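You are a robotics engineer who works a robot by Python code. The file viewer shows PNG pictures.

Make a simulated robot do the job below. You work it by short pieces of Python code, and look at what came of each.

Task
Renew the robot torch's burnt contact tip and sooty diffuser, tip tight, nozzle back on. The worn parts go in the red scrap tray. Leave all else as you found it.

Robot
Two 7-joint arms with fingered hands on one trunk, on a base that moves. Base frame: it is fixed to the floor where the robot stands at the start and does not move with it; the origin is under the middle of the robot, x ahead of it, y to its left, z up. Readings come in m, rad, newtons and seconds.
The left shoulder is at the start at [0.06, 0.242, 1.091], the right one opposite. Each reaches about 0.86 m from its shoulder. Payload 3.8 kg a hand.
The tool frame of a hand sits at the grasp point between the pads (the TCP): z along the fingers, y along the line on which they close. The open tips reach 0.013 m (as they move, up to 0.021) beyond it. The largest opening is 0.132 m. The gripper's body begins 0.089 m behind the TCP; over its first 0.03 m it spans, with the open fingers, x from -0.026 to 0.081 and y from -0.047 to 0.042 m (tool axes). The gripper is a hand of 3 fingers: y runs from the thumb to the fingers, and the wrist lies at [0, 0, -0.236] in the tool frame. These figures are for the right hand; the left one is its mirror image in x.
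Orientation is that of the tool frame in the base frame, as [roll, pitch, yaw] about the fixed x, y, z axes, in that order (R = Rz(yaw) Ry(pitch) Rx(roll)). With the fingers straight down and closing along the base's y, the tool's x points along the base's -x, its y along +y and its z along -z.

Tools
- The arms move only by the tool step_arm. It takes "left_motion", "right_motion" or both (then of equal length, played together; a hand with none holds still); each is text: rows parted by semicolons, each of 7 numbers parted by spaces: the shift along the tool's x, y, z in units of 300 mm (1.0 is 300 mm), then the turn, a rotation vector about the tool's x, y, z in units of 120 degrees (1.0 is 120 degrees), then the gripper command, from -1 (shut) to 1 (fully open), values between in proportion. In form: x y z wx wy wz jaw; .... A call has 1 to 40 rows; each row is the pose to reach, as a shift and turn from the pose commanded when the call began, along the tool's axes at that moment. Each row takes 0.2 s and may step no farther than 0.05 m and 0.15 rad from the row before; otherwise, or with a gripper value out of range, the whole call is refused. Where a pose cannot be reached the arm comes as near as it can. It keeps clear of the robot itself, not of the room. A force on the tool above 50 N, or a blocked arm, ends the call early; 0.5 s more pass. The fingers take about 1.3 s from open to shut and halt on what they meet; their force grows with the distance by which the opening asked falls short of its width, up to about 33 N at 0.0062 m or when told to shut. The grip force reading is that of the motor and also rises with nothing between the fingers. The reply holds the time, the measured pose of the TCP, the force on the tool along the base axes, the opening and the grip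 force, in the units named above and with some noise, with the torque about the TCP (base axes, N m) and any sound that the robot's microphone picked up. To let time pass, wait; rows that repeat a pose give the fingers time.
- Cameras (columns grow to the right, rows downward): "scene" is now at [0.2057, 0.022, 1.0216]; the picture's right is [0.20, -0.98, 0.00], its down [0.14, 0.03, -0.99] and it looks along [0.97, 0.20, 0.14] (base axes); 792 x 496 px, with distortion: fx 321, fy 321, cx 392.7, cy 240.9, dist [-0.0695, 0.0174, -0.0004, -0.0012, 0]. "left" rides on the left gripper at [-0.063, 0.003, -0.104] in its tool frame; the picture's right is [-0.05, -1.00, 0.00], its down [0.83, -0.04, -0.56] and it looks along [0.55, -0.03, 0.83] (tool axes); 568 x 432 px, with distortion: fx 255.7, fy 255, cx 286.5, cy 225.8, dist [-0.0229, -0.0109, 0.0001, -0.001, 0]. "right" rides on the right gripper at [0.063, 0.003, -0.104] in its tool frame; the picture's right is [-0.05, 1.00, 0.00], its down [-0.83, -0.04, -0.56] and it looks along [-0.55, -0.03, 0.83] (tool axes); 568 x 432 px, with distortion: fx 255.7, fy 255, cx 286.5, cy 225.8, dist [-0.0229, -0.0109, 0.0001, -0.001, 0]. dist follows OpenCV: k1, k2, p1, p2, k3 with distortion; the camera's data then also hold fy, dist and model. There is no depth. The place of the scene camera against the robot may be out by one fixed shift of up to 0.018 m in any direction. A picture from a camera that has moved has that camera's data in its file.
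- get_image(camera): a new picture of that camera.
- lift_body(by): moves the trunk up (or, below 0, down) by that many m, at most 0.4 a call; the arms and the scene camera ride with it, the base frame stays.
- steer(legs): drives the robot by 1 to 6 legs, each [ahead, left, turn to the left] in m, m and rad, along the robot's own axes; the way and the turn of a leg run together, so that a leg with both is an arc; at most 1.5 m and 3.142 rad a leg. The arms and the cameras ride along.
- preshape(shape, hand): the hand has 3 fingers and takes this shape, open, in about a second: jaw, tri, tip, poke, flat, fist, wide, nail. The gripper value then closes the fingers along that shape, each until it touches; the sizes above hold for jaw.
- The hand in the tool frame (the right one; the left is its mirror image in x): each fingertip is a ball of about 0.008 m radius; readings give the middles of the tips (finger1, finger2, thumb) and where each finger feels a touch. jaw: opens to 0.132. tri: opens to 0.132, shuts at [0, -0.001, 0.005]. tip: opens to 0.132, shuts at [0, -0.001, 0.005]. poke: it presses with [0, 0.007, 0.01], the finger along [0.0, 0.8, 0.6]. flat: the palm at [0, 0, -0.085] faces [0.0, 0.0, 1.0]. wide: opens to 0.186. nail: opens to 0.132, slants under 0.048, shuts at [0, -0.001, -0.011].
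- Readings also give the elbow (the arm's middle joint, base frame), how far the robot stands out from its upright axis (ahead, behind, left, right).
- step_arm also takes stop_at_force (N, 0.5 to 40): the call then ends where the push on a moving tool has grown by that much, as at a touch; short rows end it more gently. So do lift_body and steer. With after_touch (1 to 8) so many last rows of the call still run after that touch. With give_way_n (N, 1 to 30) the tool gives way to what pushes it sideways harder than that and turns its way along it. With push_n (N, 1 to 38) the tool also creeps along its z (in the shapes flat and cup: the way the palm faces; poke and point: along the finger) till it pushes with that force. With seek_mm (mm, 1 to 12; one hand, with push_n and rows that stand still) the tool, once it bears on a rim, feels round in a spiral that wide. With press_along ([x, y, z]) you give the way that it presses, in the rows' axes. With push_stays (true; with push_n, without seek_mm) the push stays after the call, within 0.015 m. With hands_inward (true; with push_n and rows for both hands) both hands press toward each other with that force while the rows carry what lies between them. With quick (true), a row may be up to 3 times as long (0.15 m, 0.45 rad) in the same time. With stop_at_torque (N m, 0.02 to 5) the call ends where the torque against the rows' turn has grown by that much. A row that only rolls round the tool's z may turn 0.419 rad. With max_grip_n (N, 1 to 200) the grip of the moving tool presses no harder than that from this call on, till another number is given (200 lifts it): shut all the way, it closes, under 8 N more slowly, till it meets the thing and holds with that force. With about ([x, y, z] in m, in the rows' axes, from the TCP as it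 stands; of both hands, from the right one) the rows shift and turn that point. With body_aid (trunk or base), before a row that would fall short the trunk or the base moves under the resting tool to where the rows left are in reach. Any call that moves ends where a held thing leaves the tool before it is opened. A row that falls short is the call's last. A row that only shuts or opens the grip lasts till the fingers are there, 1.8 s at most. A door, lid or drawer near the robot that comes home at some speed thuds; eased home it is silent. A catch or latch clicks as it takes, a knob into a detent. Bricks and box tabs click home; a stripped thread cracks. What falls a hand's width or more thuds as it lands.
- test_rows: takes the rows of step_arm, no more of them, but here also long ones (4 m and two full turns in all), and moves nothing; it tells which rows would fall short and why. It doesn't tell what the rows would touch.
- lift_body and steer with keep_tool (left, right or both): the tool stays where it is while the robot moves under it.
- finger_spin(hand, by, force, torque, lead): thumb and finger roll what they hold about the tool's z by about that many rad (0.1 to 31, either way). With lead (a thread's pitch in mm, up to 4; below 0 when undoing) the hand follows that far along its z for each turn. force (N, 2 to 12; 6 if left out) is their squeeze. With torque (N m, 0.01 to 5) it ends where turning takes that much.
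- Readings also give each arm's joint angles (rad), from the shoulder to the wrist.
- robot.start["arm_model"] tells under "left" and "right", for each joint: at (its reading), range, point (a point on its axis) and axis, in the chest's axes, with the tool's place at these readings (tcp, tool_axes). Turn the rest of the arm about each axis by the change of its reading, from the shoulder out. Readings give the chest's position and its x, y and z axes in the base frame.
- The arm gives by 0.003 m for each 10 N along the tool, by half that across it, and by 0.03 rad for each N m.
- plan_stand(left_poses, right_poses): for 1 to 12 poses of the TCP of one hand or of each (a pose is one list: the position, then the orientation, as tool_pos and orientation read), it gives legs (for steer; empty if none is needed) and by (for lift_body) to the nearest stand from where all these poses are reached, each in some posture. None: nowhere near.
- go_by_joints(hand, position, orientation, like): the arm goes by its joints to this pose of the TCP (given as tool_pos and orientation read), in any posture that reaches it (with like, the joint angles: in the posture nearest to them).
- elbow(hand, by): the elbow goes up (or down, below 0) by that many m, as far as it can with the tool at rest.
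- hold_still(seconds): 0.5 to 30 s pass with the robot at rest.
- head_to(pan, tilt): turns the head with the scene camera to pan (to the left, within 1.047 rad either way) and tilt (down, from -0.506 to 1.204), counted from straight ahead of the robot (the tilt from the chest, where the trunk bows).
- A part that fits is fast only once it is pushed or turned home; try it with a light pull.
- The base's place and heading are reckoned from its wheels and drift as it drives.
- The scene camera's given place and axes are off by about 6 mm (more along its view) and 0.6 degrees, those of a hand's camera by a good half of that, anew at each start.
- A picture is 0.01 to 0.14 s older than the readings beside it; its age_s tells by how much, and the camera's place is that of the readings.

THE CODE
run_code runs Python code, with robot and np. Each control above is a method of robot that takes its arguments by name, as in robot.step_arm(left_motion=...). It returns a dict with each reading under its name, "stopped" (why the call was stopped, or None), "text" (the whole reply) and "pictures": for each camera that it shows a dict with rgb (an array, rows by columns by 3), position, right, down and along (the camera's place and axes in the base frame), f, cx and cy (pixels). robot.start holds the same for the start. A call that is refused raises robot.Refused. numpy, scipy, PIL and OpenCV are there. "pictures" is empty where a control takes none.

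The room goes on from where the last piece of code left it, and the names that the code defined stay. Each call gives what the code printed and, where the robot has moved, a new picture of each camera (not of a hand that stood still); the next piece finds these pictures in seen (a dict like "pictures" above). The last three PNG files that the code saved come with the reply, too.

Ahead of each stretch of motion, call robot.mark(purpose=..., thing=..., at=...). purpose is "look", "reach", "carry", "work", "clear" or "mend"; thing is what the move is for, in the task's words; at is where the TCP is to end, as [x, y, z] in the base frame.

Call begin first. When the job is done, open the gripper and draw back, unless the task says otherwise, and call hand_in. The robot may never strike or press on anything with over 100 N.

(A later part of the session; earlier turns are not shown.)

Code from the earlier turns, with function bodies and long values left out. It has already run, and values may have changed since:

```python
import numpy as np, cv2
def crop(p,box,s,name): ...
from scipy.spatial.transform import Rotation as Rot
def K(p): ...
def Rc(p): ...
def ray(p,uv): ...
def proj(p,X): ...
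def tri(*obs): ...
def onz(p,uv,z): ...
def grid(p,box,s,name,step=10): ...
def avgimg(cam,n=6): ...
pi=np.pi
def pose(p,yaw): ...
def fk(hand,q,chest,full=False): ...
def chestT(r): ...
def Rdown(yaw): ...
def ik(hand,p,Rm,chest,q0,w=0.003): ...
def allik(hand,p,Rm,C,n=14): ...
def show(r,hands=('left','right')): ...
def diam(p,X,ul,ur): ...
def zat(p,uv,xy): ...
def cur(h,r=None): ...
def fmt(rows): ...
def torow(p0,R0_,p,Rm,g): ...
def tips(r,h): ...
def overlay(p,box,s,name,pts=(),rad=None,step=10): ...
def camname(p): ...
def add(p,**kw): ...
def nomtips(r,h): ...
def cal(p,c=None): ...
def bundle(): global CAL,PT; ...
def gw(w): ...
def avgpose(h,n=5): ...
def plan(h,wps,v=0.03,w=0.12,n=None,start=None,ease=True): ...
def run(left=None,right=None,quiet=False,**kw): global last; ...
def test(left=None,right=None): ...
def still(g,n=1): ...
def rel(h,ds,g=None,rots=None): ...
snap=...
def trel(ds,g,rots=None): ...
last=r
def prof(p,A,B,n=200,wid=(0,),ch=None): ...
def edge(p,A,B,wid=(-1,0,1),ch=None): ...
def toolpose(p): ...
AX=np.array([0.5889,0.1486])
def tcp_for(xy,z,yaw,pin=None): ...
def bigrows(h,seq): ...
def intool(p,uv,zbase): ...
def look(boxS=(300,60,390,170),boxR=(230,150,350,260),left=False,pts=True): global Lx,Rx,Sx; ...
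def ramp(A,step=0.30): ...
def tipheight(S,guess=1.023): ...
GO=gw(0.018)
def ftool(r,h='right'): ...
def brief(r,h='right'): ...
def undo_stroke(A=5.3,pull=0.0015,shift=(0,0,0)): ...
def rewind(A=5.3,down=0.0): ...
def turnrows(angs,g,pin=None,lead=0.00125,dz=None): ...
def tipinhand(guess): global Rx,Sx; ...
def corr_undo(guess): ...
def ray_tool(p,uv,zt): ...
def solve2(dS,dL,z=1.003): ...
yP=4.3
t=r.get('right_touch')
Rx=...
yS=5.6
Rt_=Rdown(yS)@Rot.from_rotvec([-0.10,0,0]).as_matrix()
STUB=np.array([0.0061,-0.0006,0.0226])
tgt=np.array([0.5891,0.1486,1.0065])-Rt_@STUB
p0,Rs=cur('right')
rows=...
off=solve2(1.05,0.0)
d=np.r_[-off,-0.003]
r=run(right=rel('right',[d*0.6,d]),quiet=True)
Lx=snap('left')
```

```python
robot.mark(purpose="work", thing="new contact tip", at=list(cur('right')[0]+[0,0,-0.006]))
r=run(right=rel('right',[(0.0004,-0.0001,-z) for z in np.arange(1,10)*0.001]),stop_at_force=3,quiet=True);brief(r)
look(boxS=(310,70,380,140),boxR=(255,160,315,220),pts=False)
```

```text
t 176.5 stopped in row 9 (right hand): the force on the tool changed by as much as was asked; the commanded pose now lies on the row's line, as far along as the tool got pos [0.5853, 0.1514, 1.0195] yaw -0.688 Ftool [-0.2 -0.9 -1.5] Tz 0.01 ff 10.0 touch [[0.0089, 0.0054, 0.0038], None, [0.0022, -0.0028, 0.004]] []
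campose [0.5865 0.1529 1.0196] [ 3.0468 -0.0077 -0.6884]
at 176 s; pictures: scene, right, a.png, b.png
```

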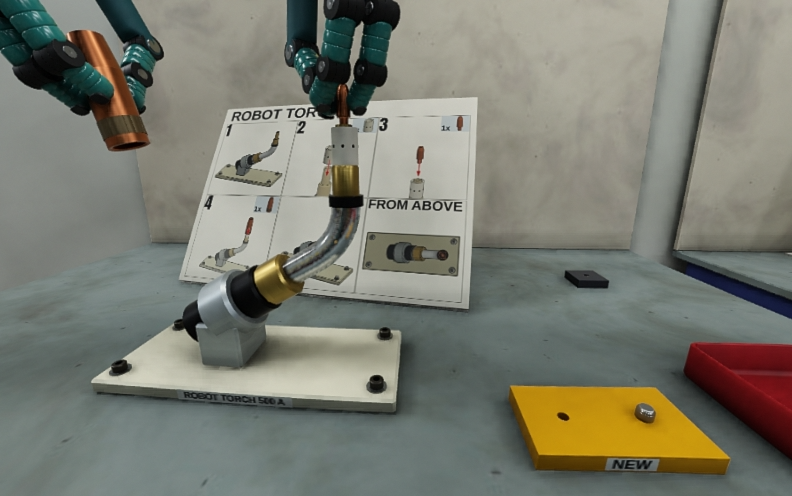

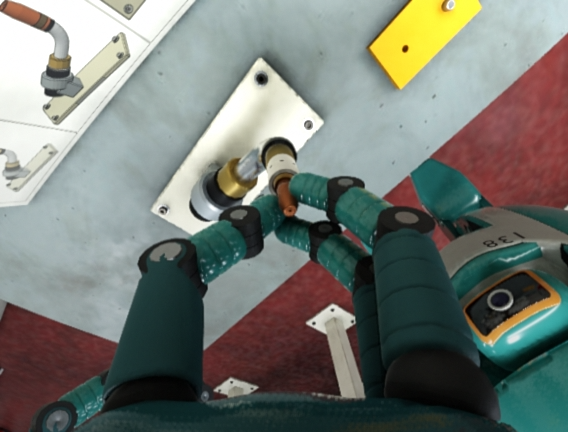

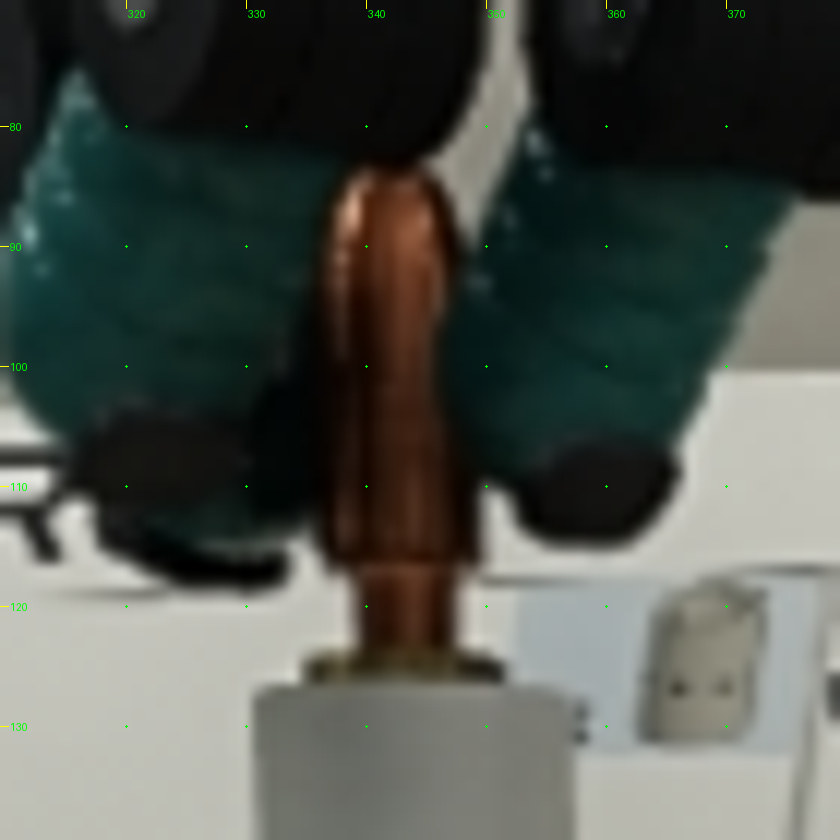

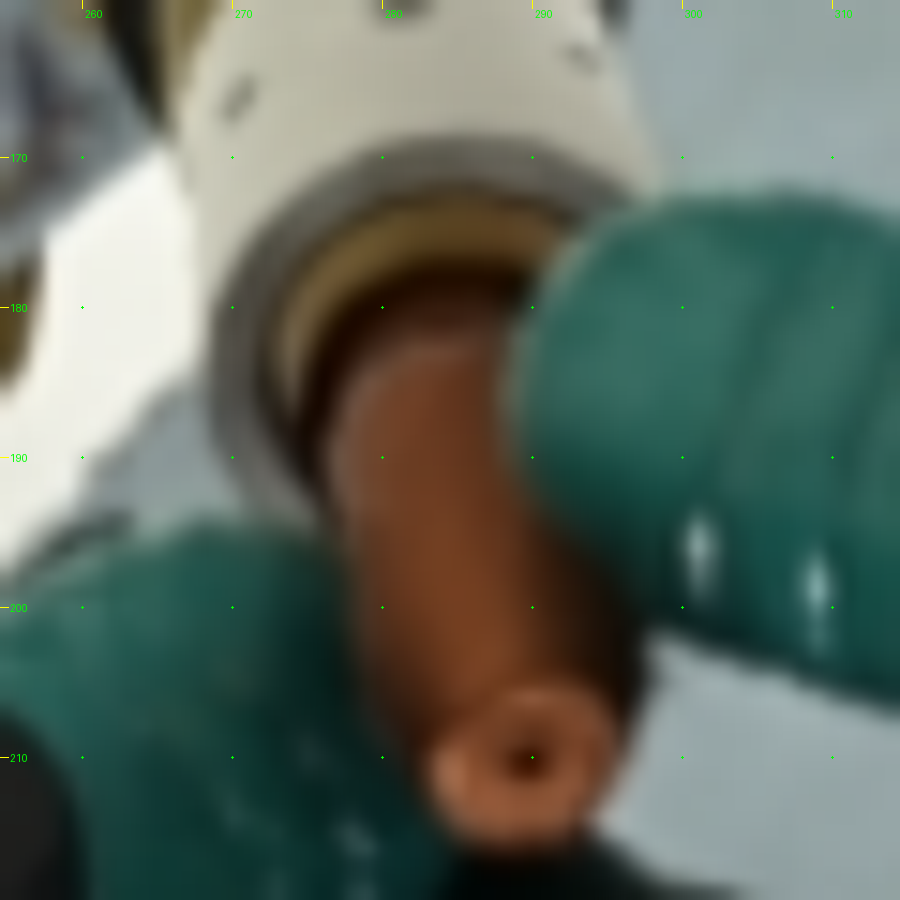

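```python
Rs=toolpose(Rx)[1];Rs=Rot.from_matrix([Rs,cur('right')[1]]).mean().as_matrix()
a=Rs.T@np.array([0,0,-1.]);print(a)
pin=np.array([0.0060,0.0010,0.004])
rows=[]
for ang in ramp(5.2,0.145):
    Z=Rot.from_rotvec(a*ang).as_matrix();d=pin-Z@pin+a*0.00125*ang/(2*pi)*0.8
    rows.append(list(d/0.3)+list(a*ang/(2*pi/3))+[-1])
print(len(rows))
if test(right=rows):
    robot.mark(purpose="work", thing="new contact tip", at=list(tcp_for(AX,1.0185,0.4)))
    r=run(right=rows,push_n=2,press_along=[float(x) for x in a],stop_at_torque=0.2);
    look(boxS=(310,70,380,140),boxR=(255,160,315,220),pts=False,left=True)
```

```text
[-0.00636338 -0.09555197  0.9954041 ]
37
every row is in reach
right fingertips at the last pose, as now bent (base frame): [[0.598, 0.143, 1.014], [0.572, 0.143, 1.015], [0.58, 0.156, 1.014]]
t 184.3 stopped: None
right pos [0.5825, 0.148, 1.0183] ori [3.051, 0.0, 0.396] F [0.0, 1.9, 2.8] T [0.03, -0.05, 0.03] w 0.0013 ff 10.2 q [2.501, 0.508, -1.564, 1.454, 2.063, -1.543, 2.592]
  > left_touch: [[-0.0081, 0.0106, 0.0057], [0.0094, 0.0115, 0.0049], [0.0009, -0.0117, 0.0032]]
  > right_touch: [[0.0068, 0.0055, 0.0043], -, [0.0019, -0.0045, 0.0039]]
  > right joints allow a turn about the tool's z of: [0.698, -5.585]
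chest [0.178, 0.0693, 1.0953] base [0.1413, 0.0692, 0.001]
campose [0.584  0.148  1.0178] [ 3.05   -0.0044  0.3947]
at 184 s; pictures: scene, right, a.png, b.png, c.png
```

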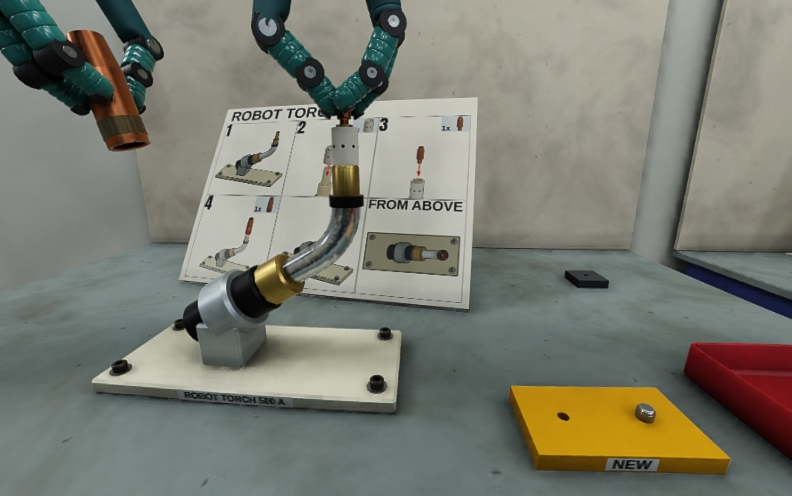

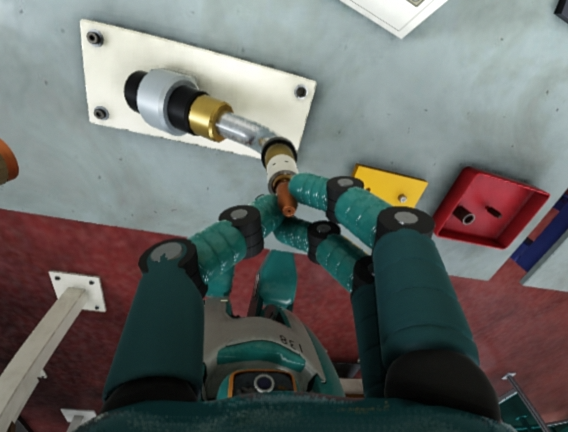

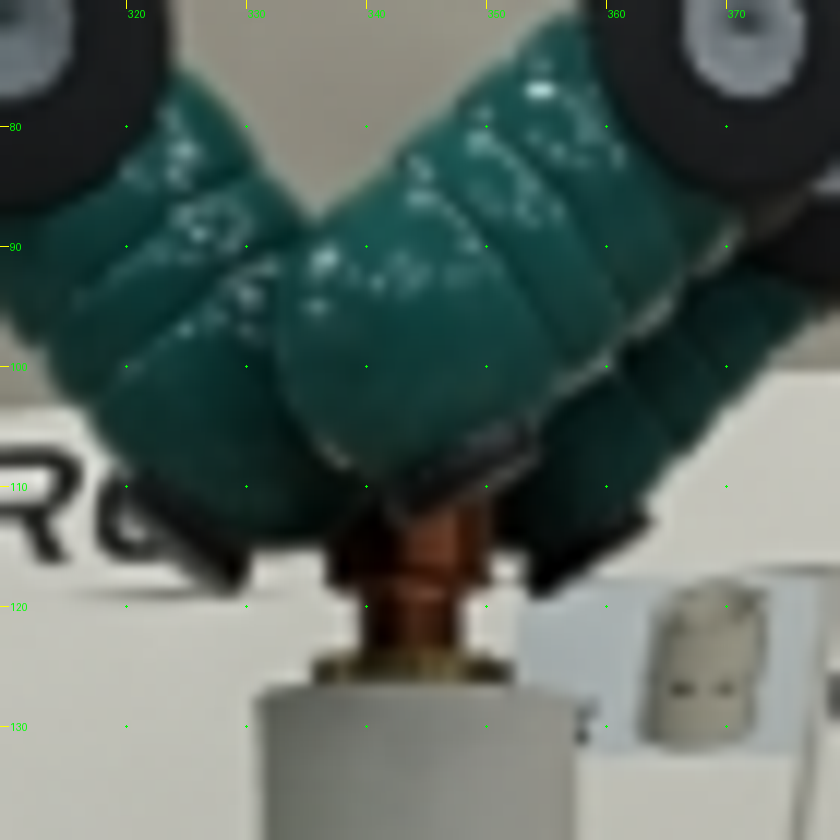

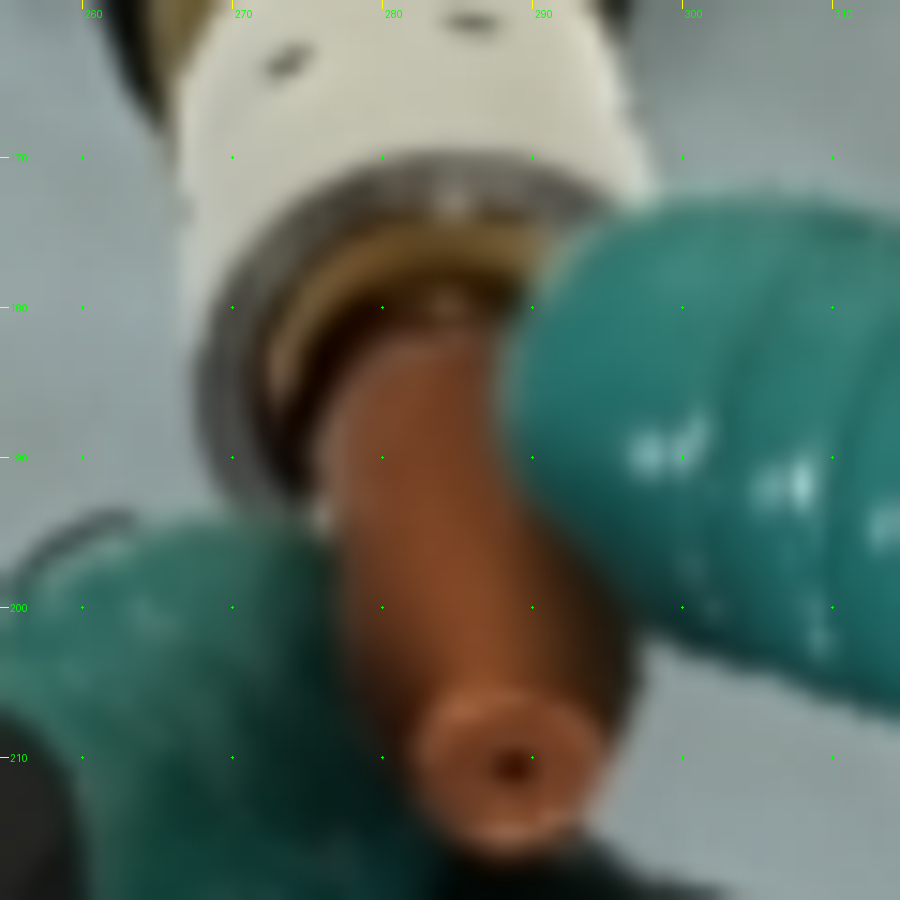

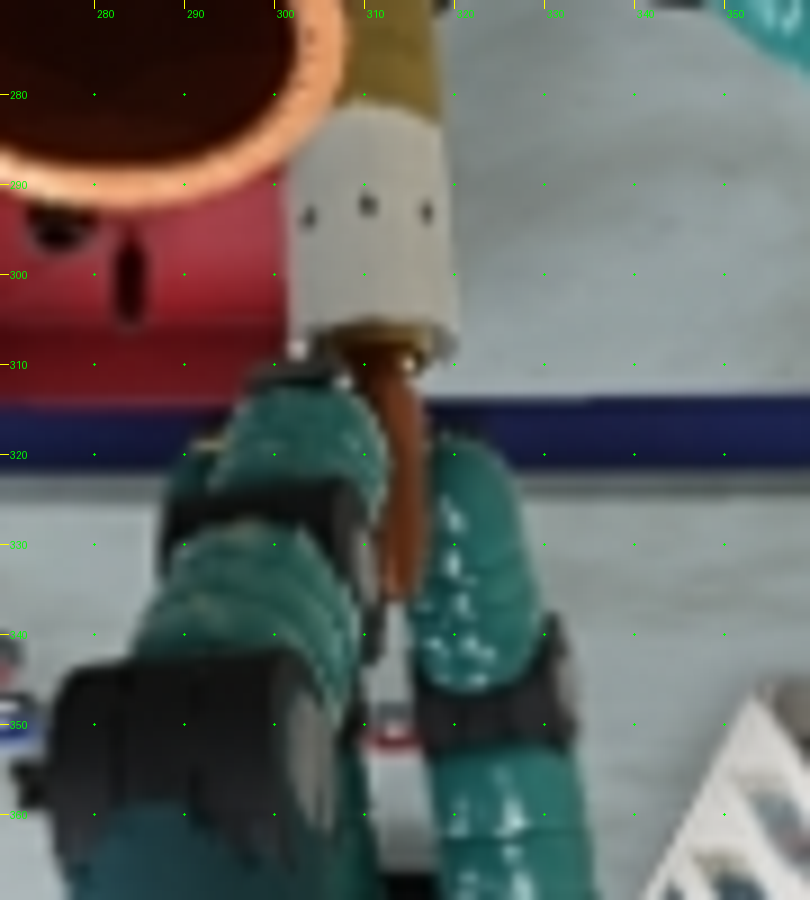

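```python
robot.mark(purpose="work", thing="new contact tip", at=list(tcp_for(AX,1.017,5.6)))
pt,Rs=toolpose(Rx);Rs=Rot.from_matrix([Rs,cur('right')[1]]).mean().as_matrix()
yaw0=np.arctan2(Rs[1,0],Rs[0,0]);print(yaw0)
tg=tcp_for((0.5901,0.1491),1.0172,yaw0)
row=torow(pt,Rs,tg,Rdown(yaw0),GO);print(np.round(np.array(row[:3])*300,1))
r=run(right=still(GO)+[list(np.array(row[:6])*0.5)+[GO],row],quiet=True);brief(r)
r=run(right=turnrows(ramp(-(5.62-yaw0)),GO,lead=0),quiet=True);brief(r);print(r['right_orientation'])
look(boxS=(300,70,390,150),boxR=(240,160,330,240),pts=False)
```

```text
0.39534440046528174
[-0.2  0.8  0.7]
t 186.2 None pos [0.5836, 0.1453, 1.0167] yaw 0.399 Ftool [-0.2  0.6  0.6] Tz 0.01 ff 0.1 touch None []
t 190.4 None pos [0.5854, 0.153, 1.0153] yaw -0.658 Ftool [ 0.1 -0.1 -0.1] Tz 0.02 ff 0.2 touch None []
[3.134, 0.0, -0.658]
campose [0.5853 0.1511 1.0153] [ 3.136  -0.0046 -0.6573]
at 190 s; pictures: scene, right, a.png, b.png
```

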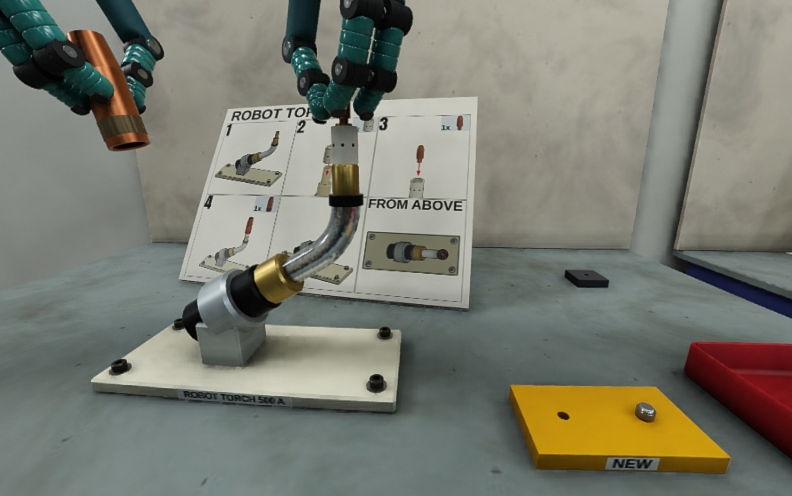

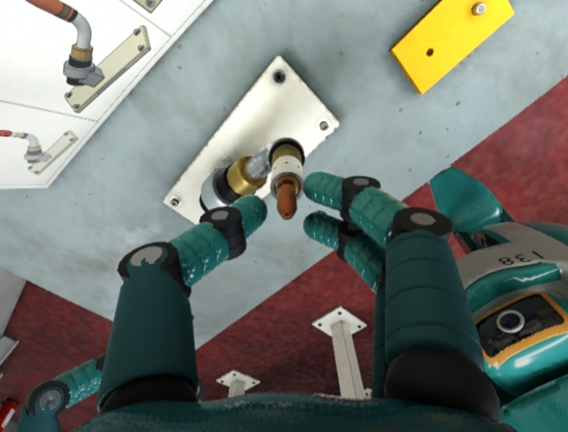

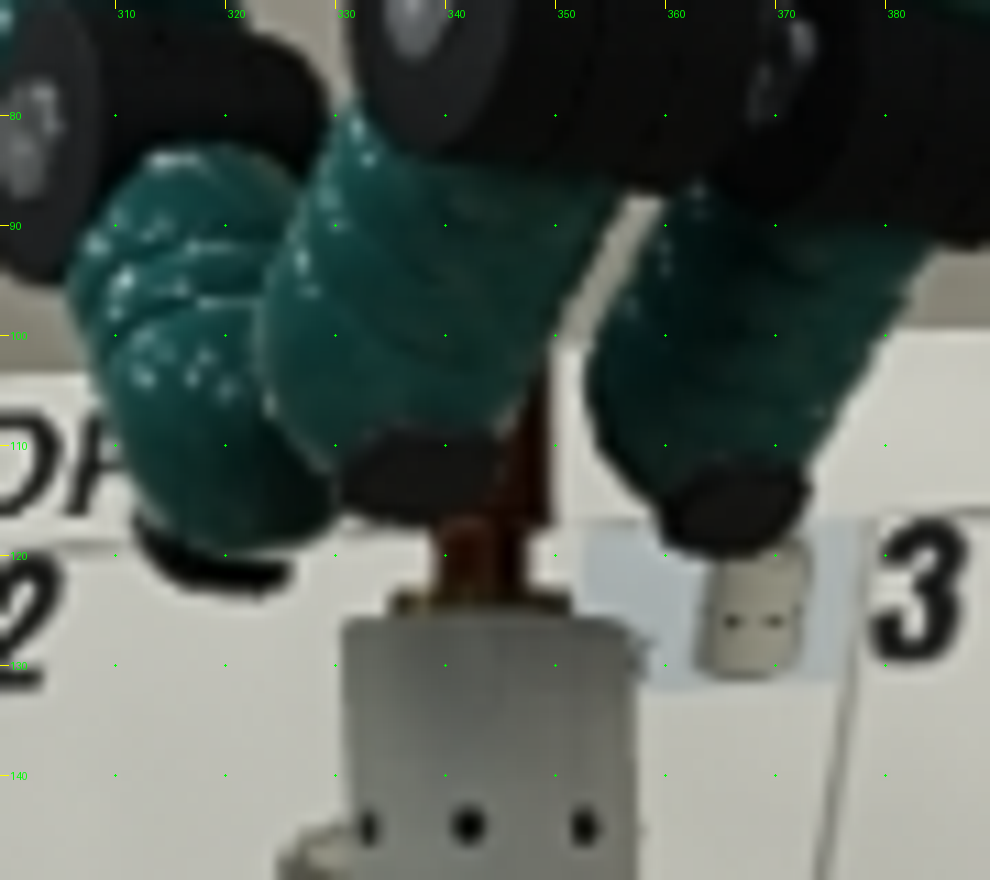

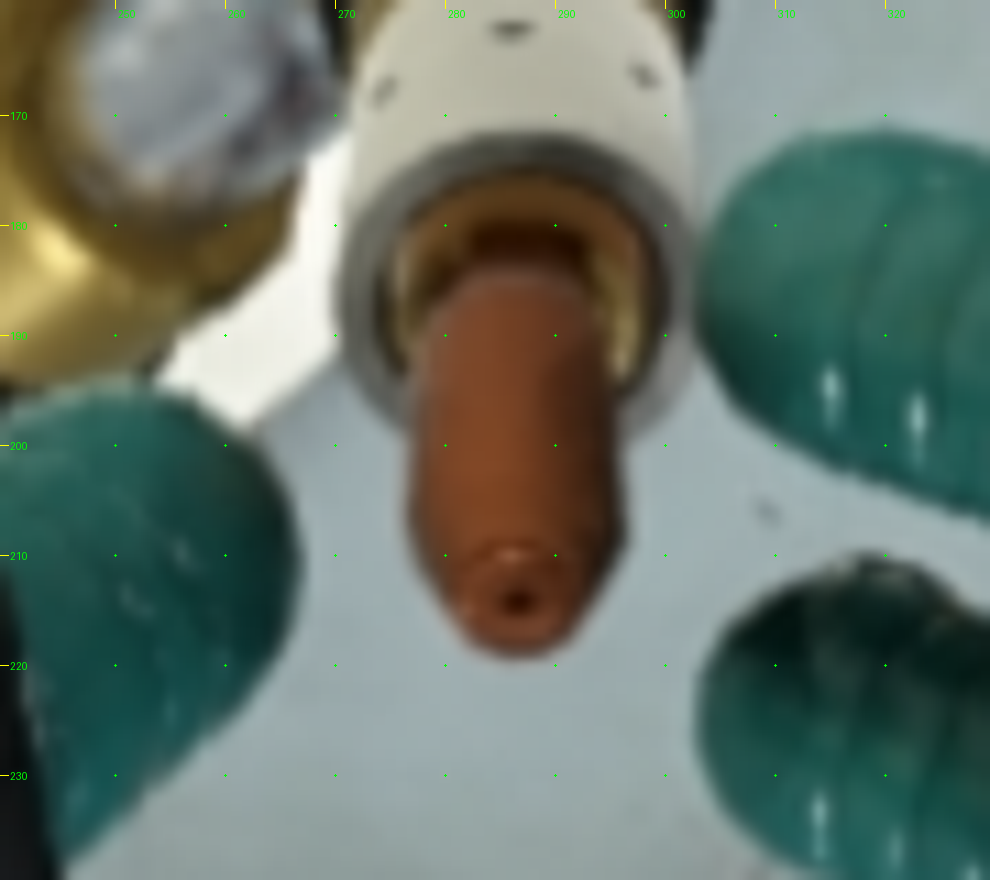

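```python
from scipy.ndimage import gaussian_filter
def finddot(p,u0=(286.5,211),rad=7):
    im=p['rgb'][...,0].astype(float);g=gaussian_filter(im,0.8)-gaussian_filter(im,2.2)
    x0,y0=int(round(u0[0])),int(round(u0[1]));w=g[y0-rad:y0+rad+1,x0-4:x0+5]
    j,i=np.unravel_index(w.argmin(),w.shape);y=y0-rad+j;x=x0-4+i
    dx=(g[y,x-1]-g[y,x+1])/(2*(g[y,x-1]-2*g[y,x]+g[y,x+1]));dy=(g[y-1,x]-g[y+1,x])/(2*(g[y-1,x]-2*g[y,x]+g[y+1,x]))
    return np.array([x+dx,y+dy])
def centre(gap,zt=1.0152,ref=(0.006,0.0003)):
    global Rx
    Rx=snap('right');ztop=1.0216+gap
    u0=proj(cal(Rx),[0.589,0.1486,ztop]);u=finddot(Rx,u0,5);X,xt=intool(Rx,u,ztop)
    d=np.array([xt[0]-ref[0],xt[1]-ref[1],toolpose(Rx)[0][2]-zt]);print('dot',u.round(1),'exp',u0.round(1),'in tool',(xt*1000).round(1),'corr',(d*1000).round(1));return d
def grip(d,force=12):
    sh=list(np.array(d)/0.3)
    r=run(right=[sh+[0,0,0,gw(0.012)]]+[sh+[0,0,0,-1]]*2,max_grip_n=force,quiet=True)
    for k in range(2):
        t=r.get('right_touch')
        if t and t[0] is not None and t[2] is not None and r['right_finger_force']>4: break
        r=run(right=still(-1,2),quiet=True)
    brief(r);return r
def tighten_stroke(A=5.3,tq=0.12,step=0.3):
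    r=run(right=turnrows(ramp(A,step),-1),stop_at_torque=tq,quiet=True);brief(r);return r
def rewind_ccw(A=5.3):
    r=run(right=still(GO)+turnrows(ramp(-A),GO,lead=0),quiet=True);brief(r);return r
def gapview(name):
    S=snap('scene');u=proj(cal(S),[*AX,1.0]);x,y=int(u[0]),int(u[1]);grid(S,(x-25,y-30,x+25,y+15),16,name);return S
gap=0.004
for k in range(2):
    d=centre(gap);assert np.linalg.norm(d)<0.004
    robot.mark(purpose="work", thing="new contact tip", at=list(tcp_for(AX,1.0142,0.32)))
    grip(d);r=tighten_stroke();gapview('ab'[k]+'.png')
    if r['stopped']: break
    gap-=0.00105
    robot.mark(purpose="work", thing="new contact tip", at=list(tcp_for(AX,1.0142,5.62)))
    rewind_ccw()
gapview('c.png')
```

```text
dot [286.6 214.1] exp [285. 216.] in tool [  5.5   0.5 -10.3] corr [-0.5  0.2  0.1]
t 192.3 None pos [0.5825, 0.1531, 1.0162] yaw -0.66 Ftool [-0.5 -2.1  0.9] Tz 0.01 ff 11.9 touch [[0.008, 0.0048, 0.0055], None, [0.0023, -0.0039, 0.0024]] []
t 196.7 None pos [0.5826, 0.1478, 1.0154] yaw 0.322 Ftool [ 0.2 -3.8  2.8] Tz 0.03 ff 11.9 touch [[0.0077, 0.0052, 0.0054], None, [0.0024, -0.0041, 0.0022]] []
t 201.9 None pos [0.5836, 0.1525, 1.0167] yaw -0.652 Ftool [-0.3  0.2  0.3] Tz -0.01 ff 0.1 touch None []
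dot [284.6 210.7] exp [283.  210.2] in tool [ 6.6 -0.3 -9.2] corr [ 0.6 -0.6  0.2]
t 203.8 None pos [0.5847, 0.1533, 1.0156] yaw -0.658 Ftool [ 0.2 -1.8  0. ] Tz 0.0 ff 6.8 touch [[0.008, 0.0055, 0.0047], None, [0.0026, -0.0034, 0.0042]] []
t 208.1 None pos [0.5825, 0.1477, 1.0147] yaw 0.322 Ftool [-2.1 -2.4 -2.3] Tz 0.01 ff 12.0 touch [[0.0079, 0.0053, 0.0056], None, [0.0033, -0.0027, 0.0036]] []
t 213.4 None pos [0.5869, 0.1528, 1.0148] yaw -0.656 Ftool [ 1.2 -0.6 -0.2] Tz 0.0 ff 0.1 touch None []
at 213 s; pictures: scene, a.png, b.png, c.png
```

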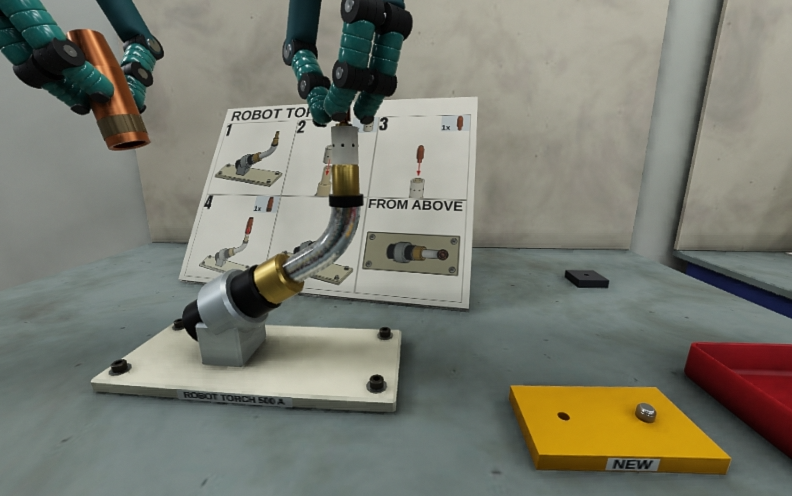

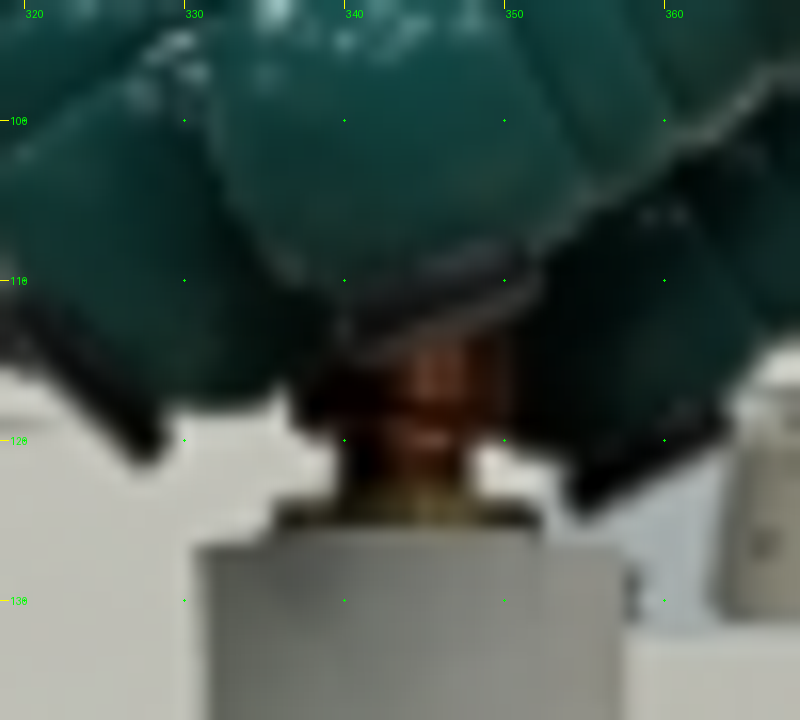

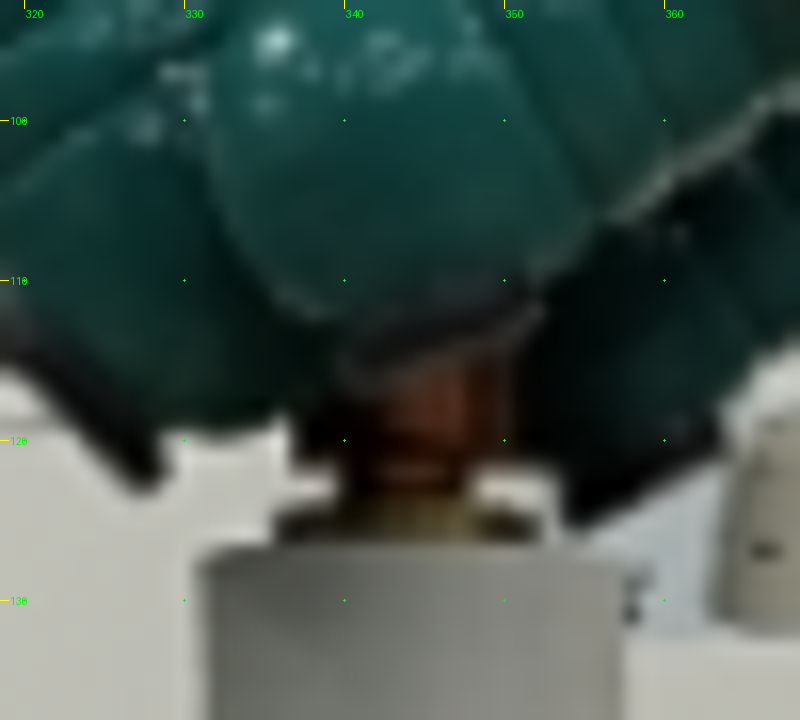

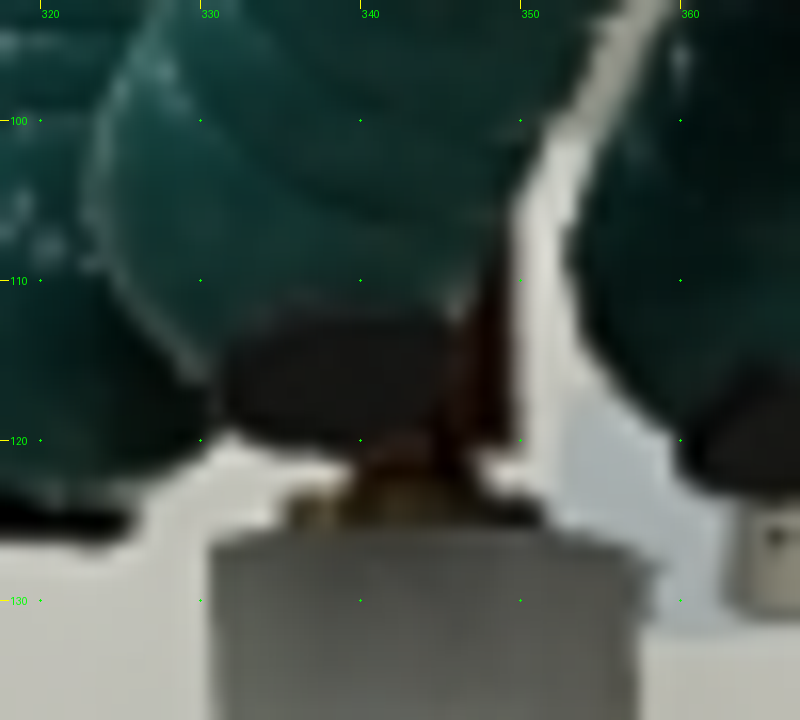

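```python
d=centre(0.0018,zt=1.016);assert np.linalg.norm(d)<0.004
robot.mark(purpose="work", thing="new contact tip", at=list(tcp_for(AX,1.015,0.32)))
grip(d);r=tighten_stroke();gapview('a.png')
if not r['stopped']:
    robot.mark(purpose="work", thing="new contact tip", at=list(tcp_for(AX,1.015,5.62)))
    rewind_ccw()
    gapview('b.png')
    d=centre(0.0007,zt=1.0152)
    overlay(cal(Rx),(240,160,330,240),10,'c.png')
```

```text
dot [287.2 214.5] exp [288.9 217.9] in tool [  5.3   0.8 -10.3] corr [-0.7  0.5 -3. ]
t 214.8 None pos [0.5842, 0.1523, 1.0182] yaw -0.66 Ftool [ 0.3 -0.9 -0.6] Tz 0.0 ff 10.8 touch [[0.0094, 0.0047, 0.006], None, [0.0029, -0.0042, 0.0038]] []
t 219.1 None pos [0.5833, 0.1467, 1.0164] yaw 0.32 Ftool [-1.4 -0.8 -0.2] Tz 0.02 ff 5.0 touch [[0.0083, 0.005, 0.006], None, [0.0034, -0.0034, 0.0038]] []
t 224.3 None pos [0.584, 0.1525, 1.0156] yaw -0.654 Ftool [-0.2  0.7  0.9] Tz 0.02 ff 0.0 touch None []
dot [284.6 209.2] exp [285.4 211.8] in tool [ 6.7 -0.3 -7.9] corr [ 0.7 -0.6 -0.9]
at 224 s; pictures: scene, a.png, b.png, c.png
```

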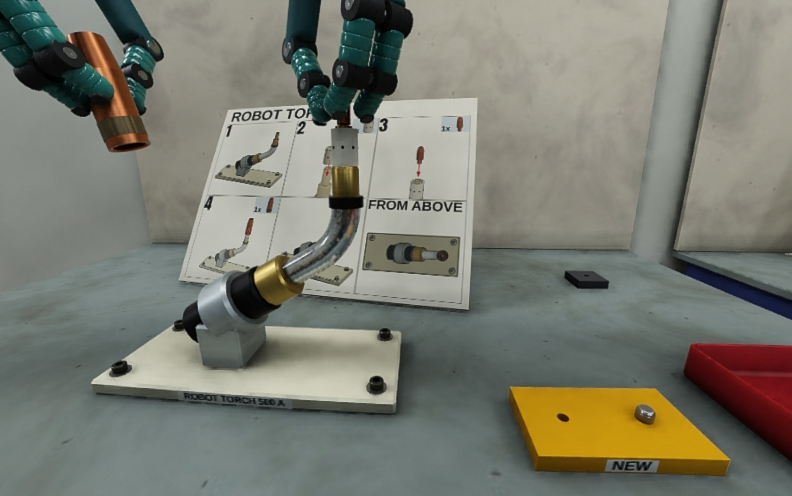

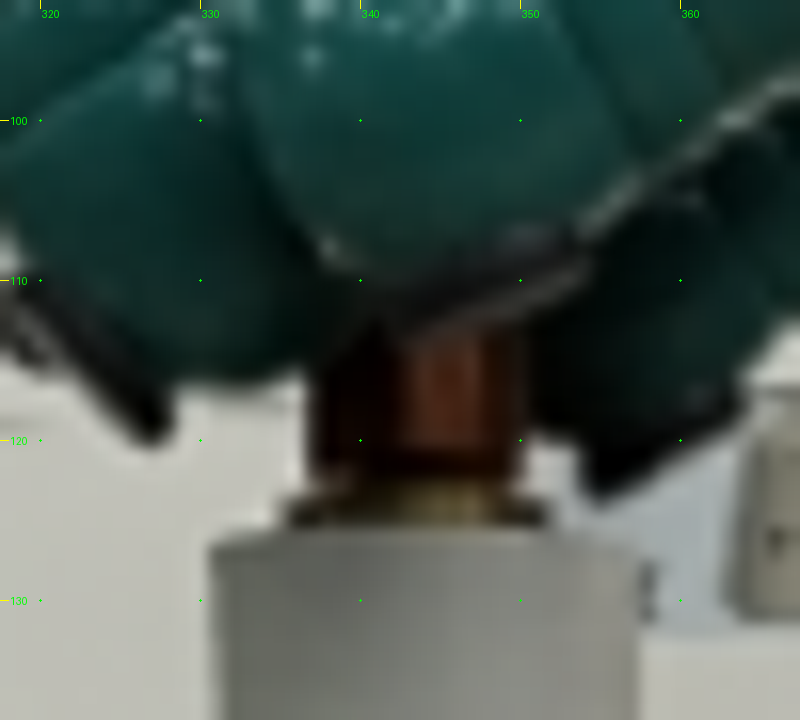

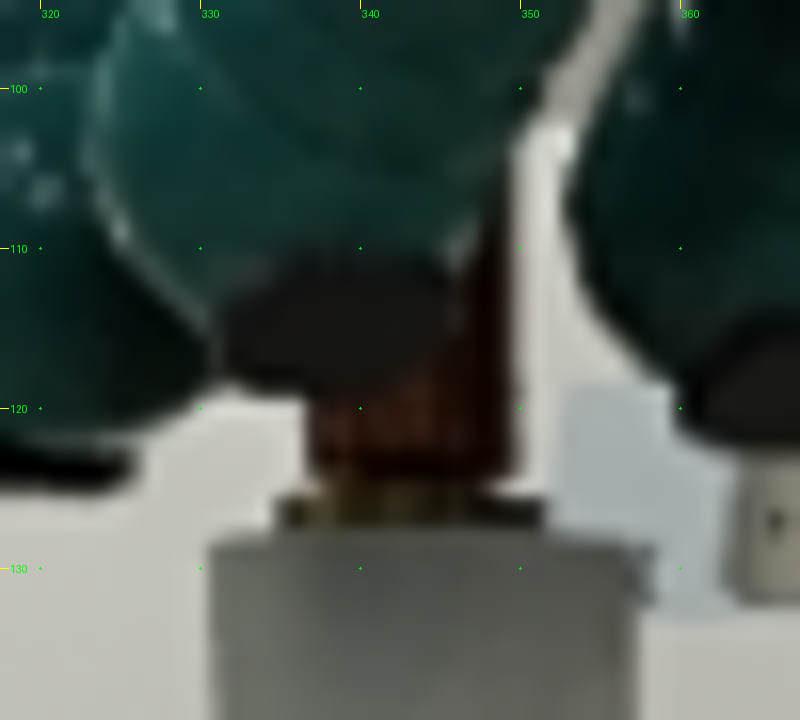

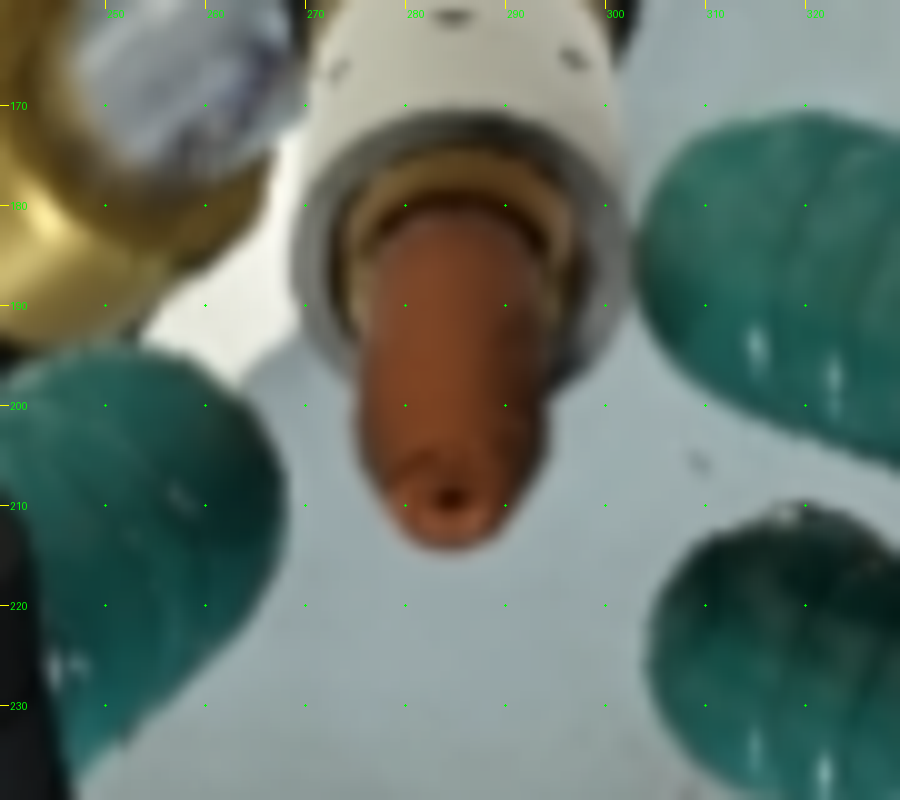

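```python
robot.mark(purpose="work", thing="new contact tip", at=list(tcp_for(AX,1.0145,1.5)))
grip(d,force=20)
angs=list(np.cumsum([0.15]+[0.3]*9+[0.22]+[0.15]*15))
print(angs[-1])
r=run(right=turnrows(angs,-1,lead=0.001),stop_at_torque=0.10);print(r['right_fingertips'])
gapview('a.png');Rx=snap('right');overlay(cal(Rx),(240,160,330,240),10,'c.png')
```

```text
t 226.0 None pos [0.5848, 0.1522, 1.0165] yaw -0.661 Ftool [ 0.2 -2.2 -0.2] Tz 0.0 ff 16.2 touch [[0.0092, 0.0052, 0.006], None, [0.003, -0.0028, 0.0036]] []
5.320000000000002
t 232.0 stopped: stopped in row 23 (right hand): the torque grew by the amount asked; the commanded pose is now the measured one
right pos [0.5833, 0.145, 1.0156] ori [-3.134, -0.001, 0.883] F [-0.8, -0.7, 2.6] T [0.0, -0.05, 0.04] w 0.0001 ff 20.5 q [2.494, 0.571, -1.593, 1.497, 2.119, -1.445, 2.065]
  > left_touch: [[-0.0084, 0.0087, 0.004], [0.0081, 0.012, 0.0035], [-0.0005, -0.0107, 0.0023]]
  > right_touch: [[0.0084, 0.0063, 0.0049], -, [0.0024, -0.0016, 0.0033]]
  > right joints allow a turn about the tool's z of: [1.396, -5.061]
  > stopped in row 23 (right hand): the torque grew by the amount asked; the commanded pose is now the measured one
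chest [0.1762, 0.0691, 1.097] base [0.1414, 0.0692, 0.001]
[[0.012, 0.0094, 0.0049], [-0.0121, -0.0016, 0.0016], [0.0001, -0.0072, 0.002]]
at 232 s; pictures: scene, right, a.png, c.png
```

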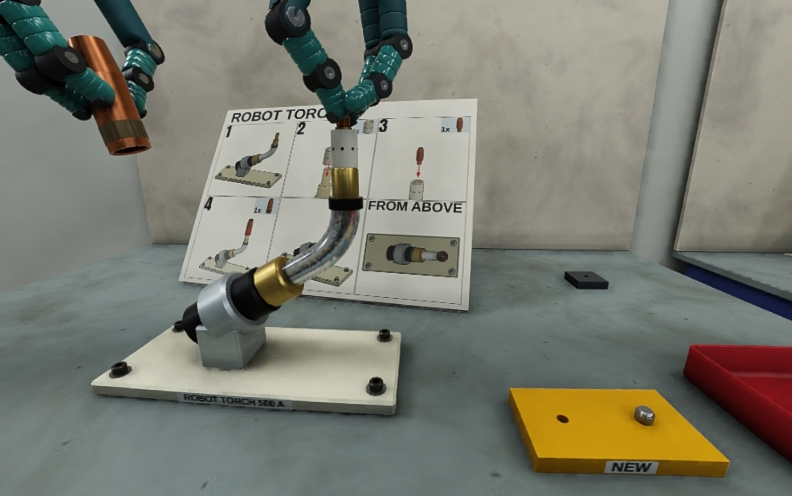

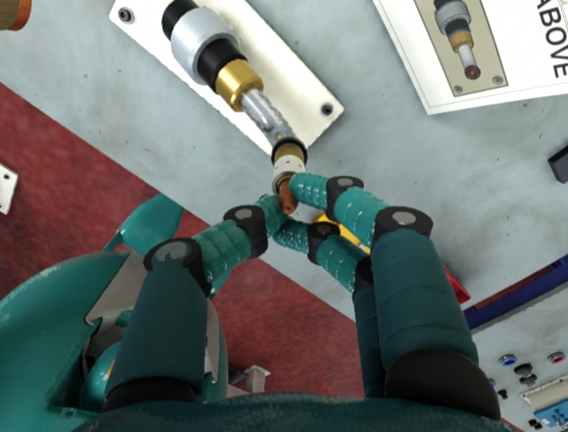

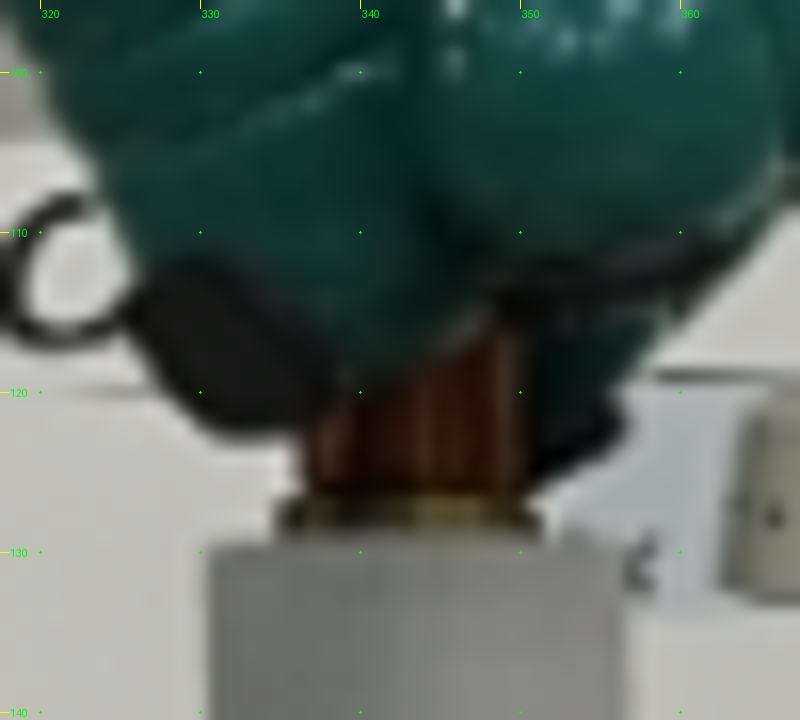

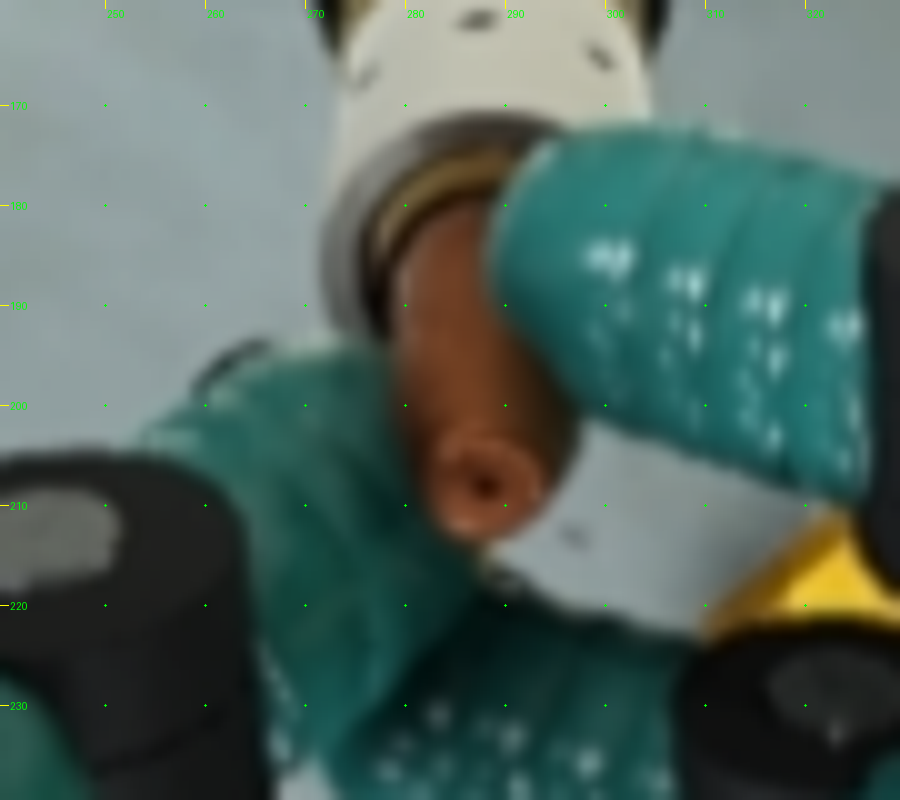

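```python
def axtorque(r):
    p,Rm=cur('right',r);F=np.array(r['right_force']);T=np.array(r['right_torque'])
    return (T-np.cross(Rm@np.array([0.0062,0.001,0.004]),F))[2]
robot.mark(purpose="work", thing="new contact tip", at=list(tcp_for(AX,1.0155,0.5)))
tot=0
for k in range(4):
    r=run(right=turnrows([0.04,0.08,0.12,0.15],-1,lead=0),max_grip_n=200,stop_at_torque=0.25,quiet=True);brief(r);tq=axtorque(r);print('  axis torque',round(tq,3),r['right_fingertips'])
    if r['stopped'] or tq>0.22: break
Rx=snap('right');overlay(cal(Rx),(240,160,330,240),10,'c.png');gapview('a.png')
```

```text
t 233.1 None pos [0.5838, 0.1467, 1.0165] yaw 0.743 Ftool [-0.5 -1.3 -0.2] Tz 0.19 ff 32.5 touch [[0.0086, 0.0059, 0.005], None, [0.0018, -0.0027, 0.0028]] []
  axis torque 0.183 [[0.012, 0.0094, 0.0049], [-0.0121, -0.0032, 0.0004], [0.0001, -0.0066, 0.0035]]
t 234.2 None pos [0.5824, 0.1453, 1.0145] yaw 0.587 Ftool [-3.3  0.9 -0.2] Tz 0.03 ff 32.8 touch [[0.0095, 0.0052, 0.0059], None, [0.0015, -0.0026, 0.0032]] []
  axis torque 0.039 [[0.012, 0.0094, 0.0049], [-0.0121, -0.0032, 0.0004], [0.0001, -0.0066, 0.0035]]
t 235.3 None pos [0.5811, 0.1456, 1.0154] yaw 0.442 Ftool [-3.9  0.7 -0.4] Tz 0.11 ff 32.9 touch [[0.0094, 0.0058, 0.0048], None, [0.002, -0.003, 0.0025]] []
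  axis torque 0.118 [[0.012, 0.0094, 0.0049], [-0.0121, -0.0032, 0.0004], [0.0001, -0.0066, 0.0035]]
t 236.4 None pos [0.5795, 0.145, 1.0148] yaw 0.285 Ftool [-5.7  2.2 -0.7] Tz -0.02 ff 33.1 touch [[0.0103, 0.0051, 0.0053], None, [0.0013, -0.003, 0.0014]] []
  axis torque -0.001 [[0.012, 0.0094, 0.0049], [-0.0121, -0.0032, 0.0004], [-0.0001, -0.004, 0.0017]]
at 236 s; pictures: scene, right, c.png, a.png
```

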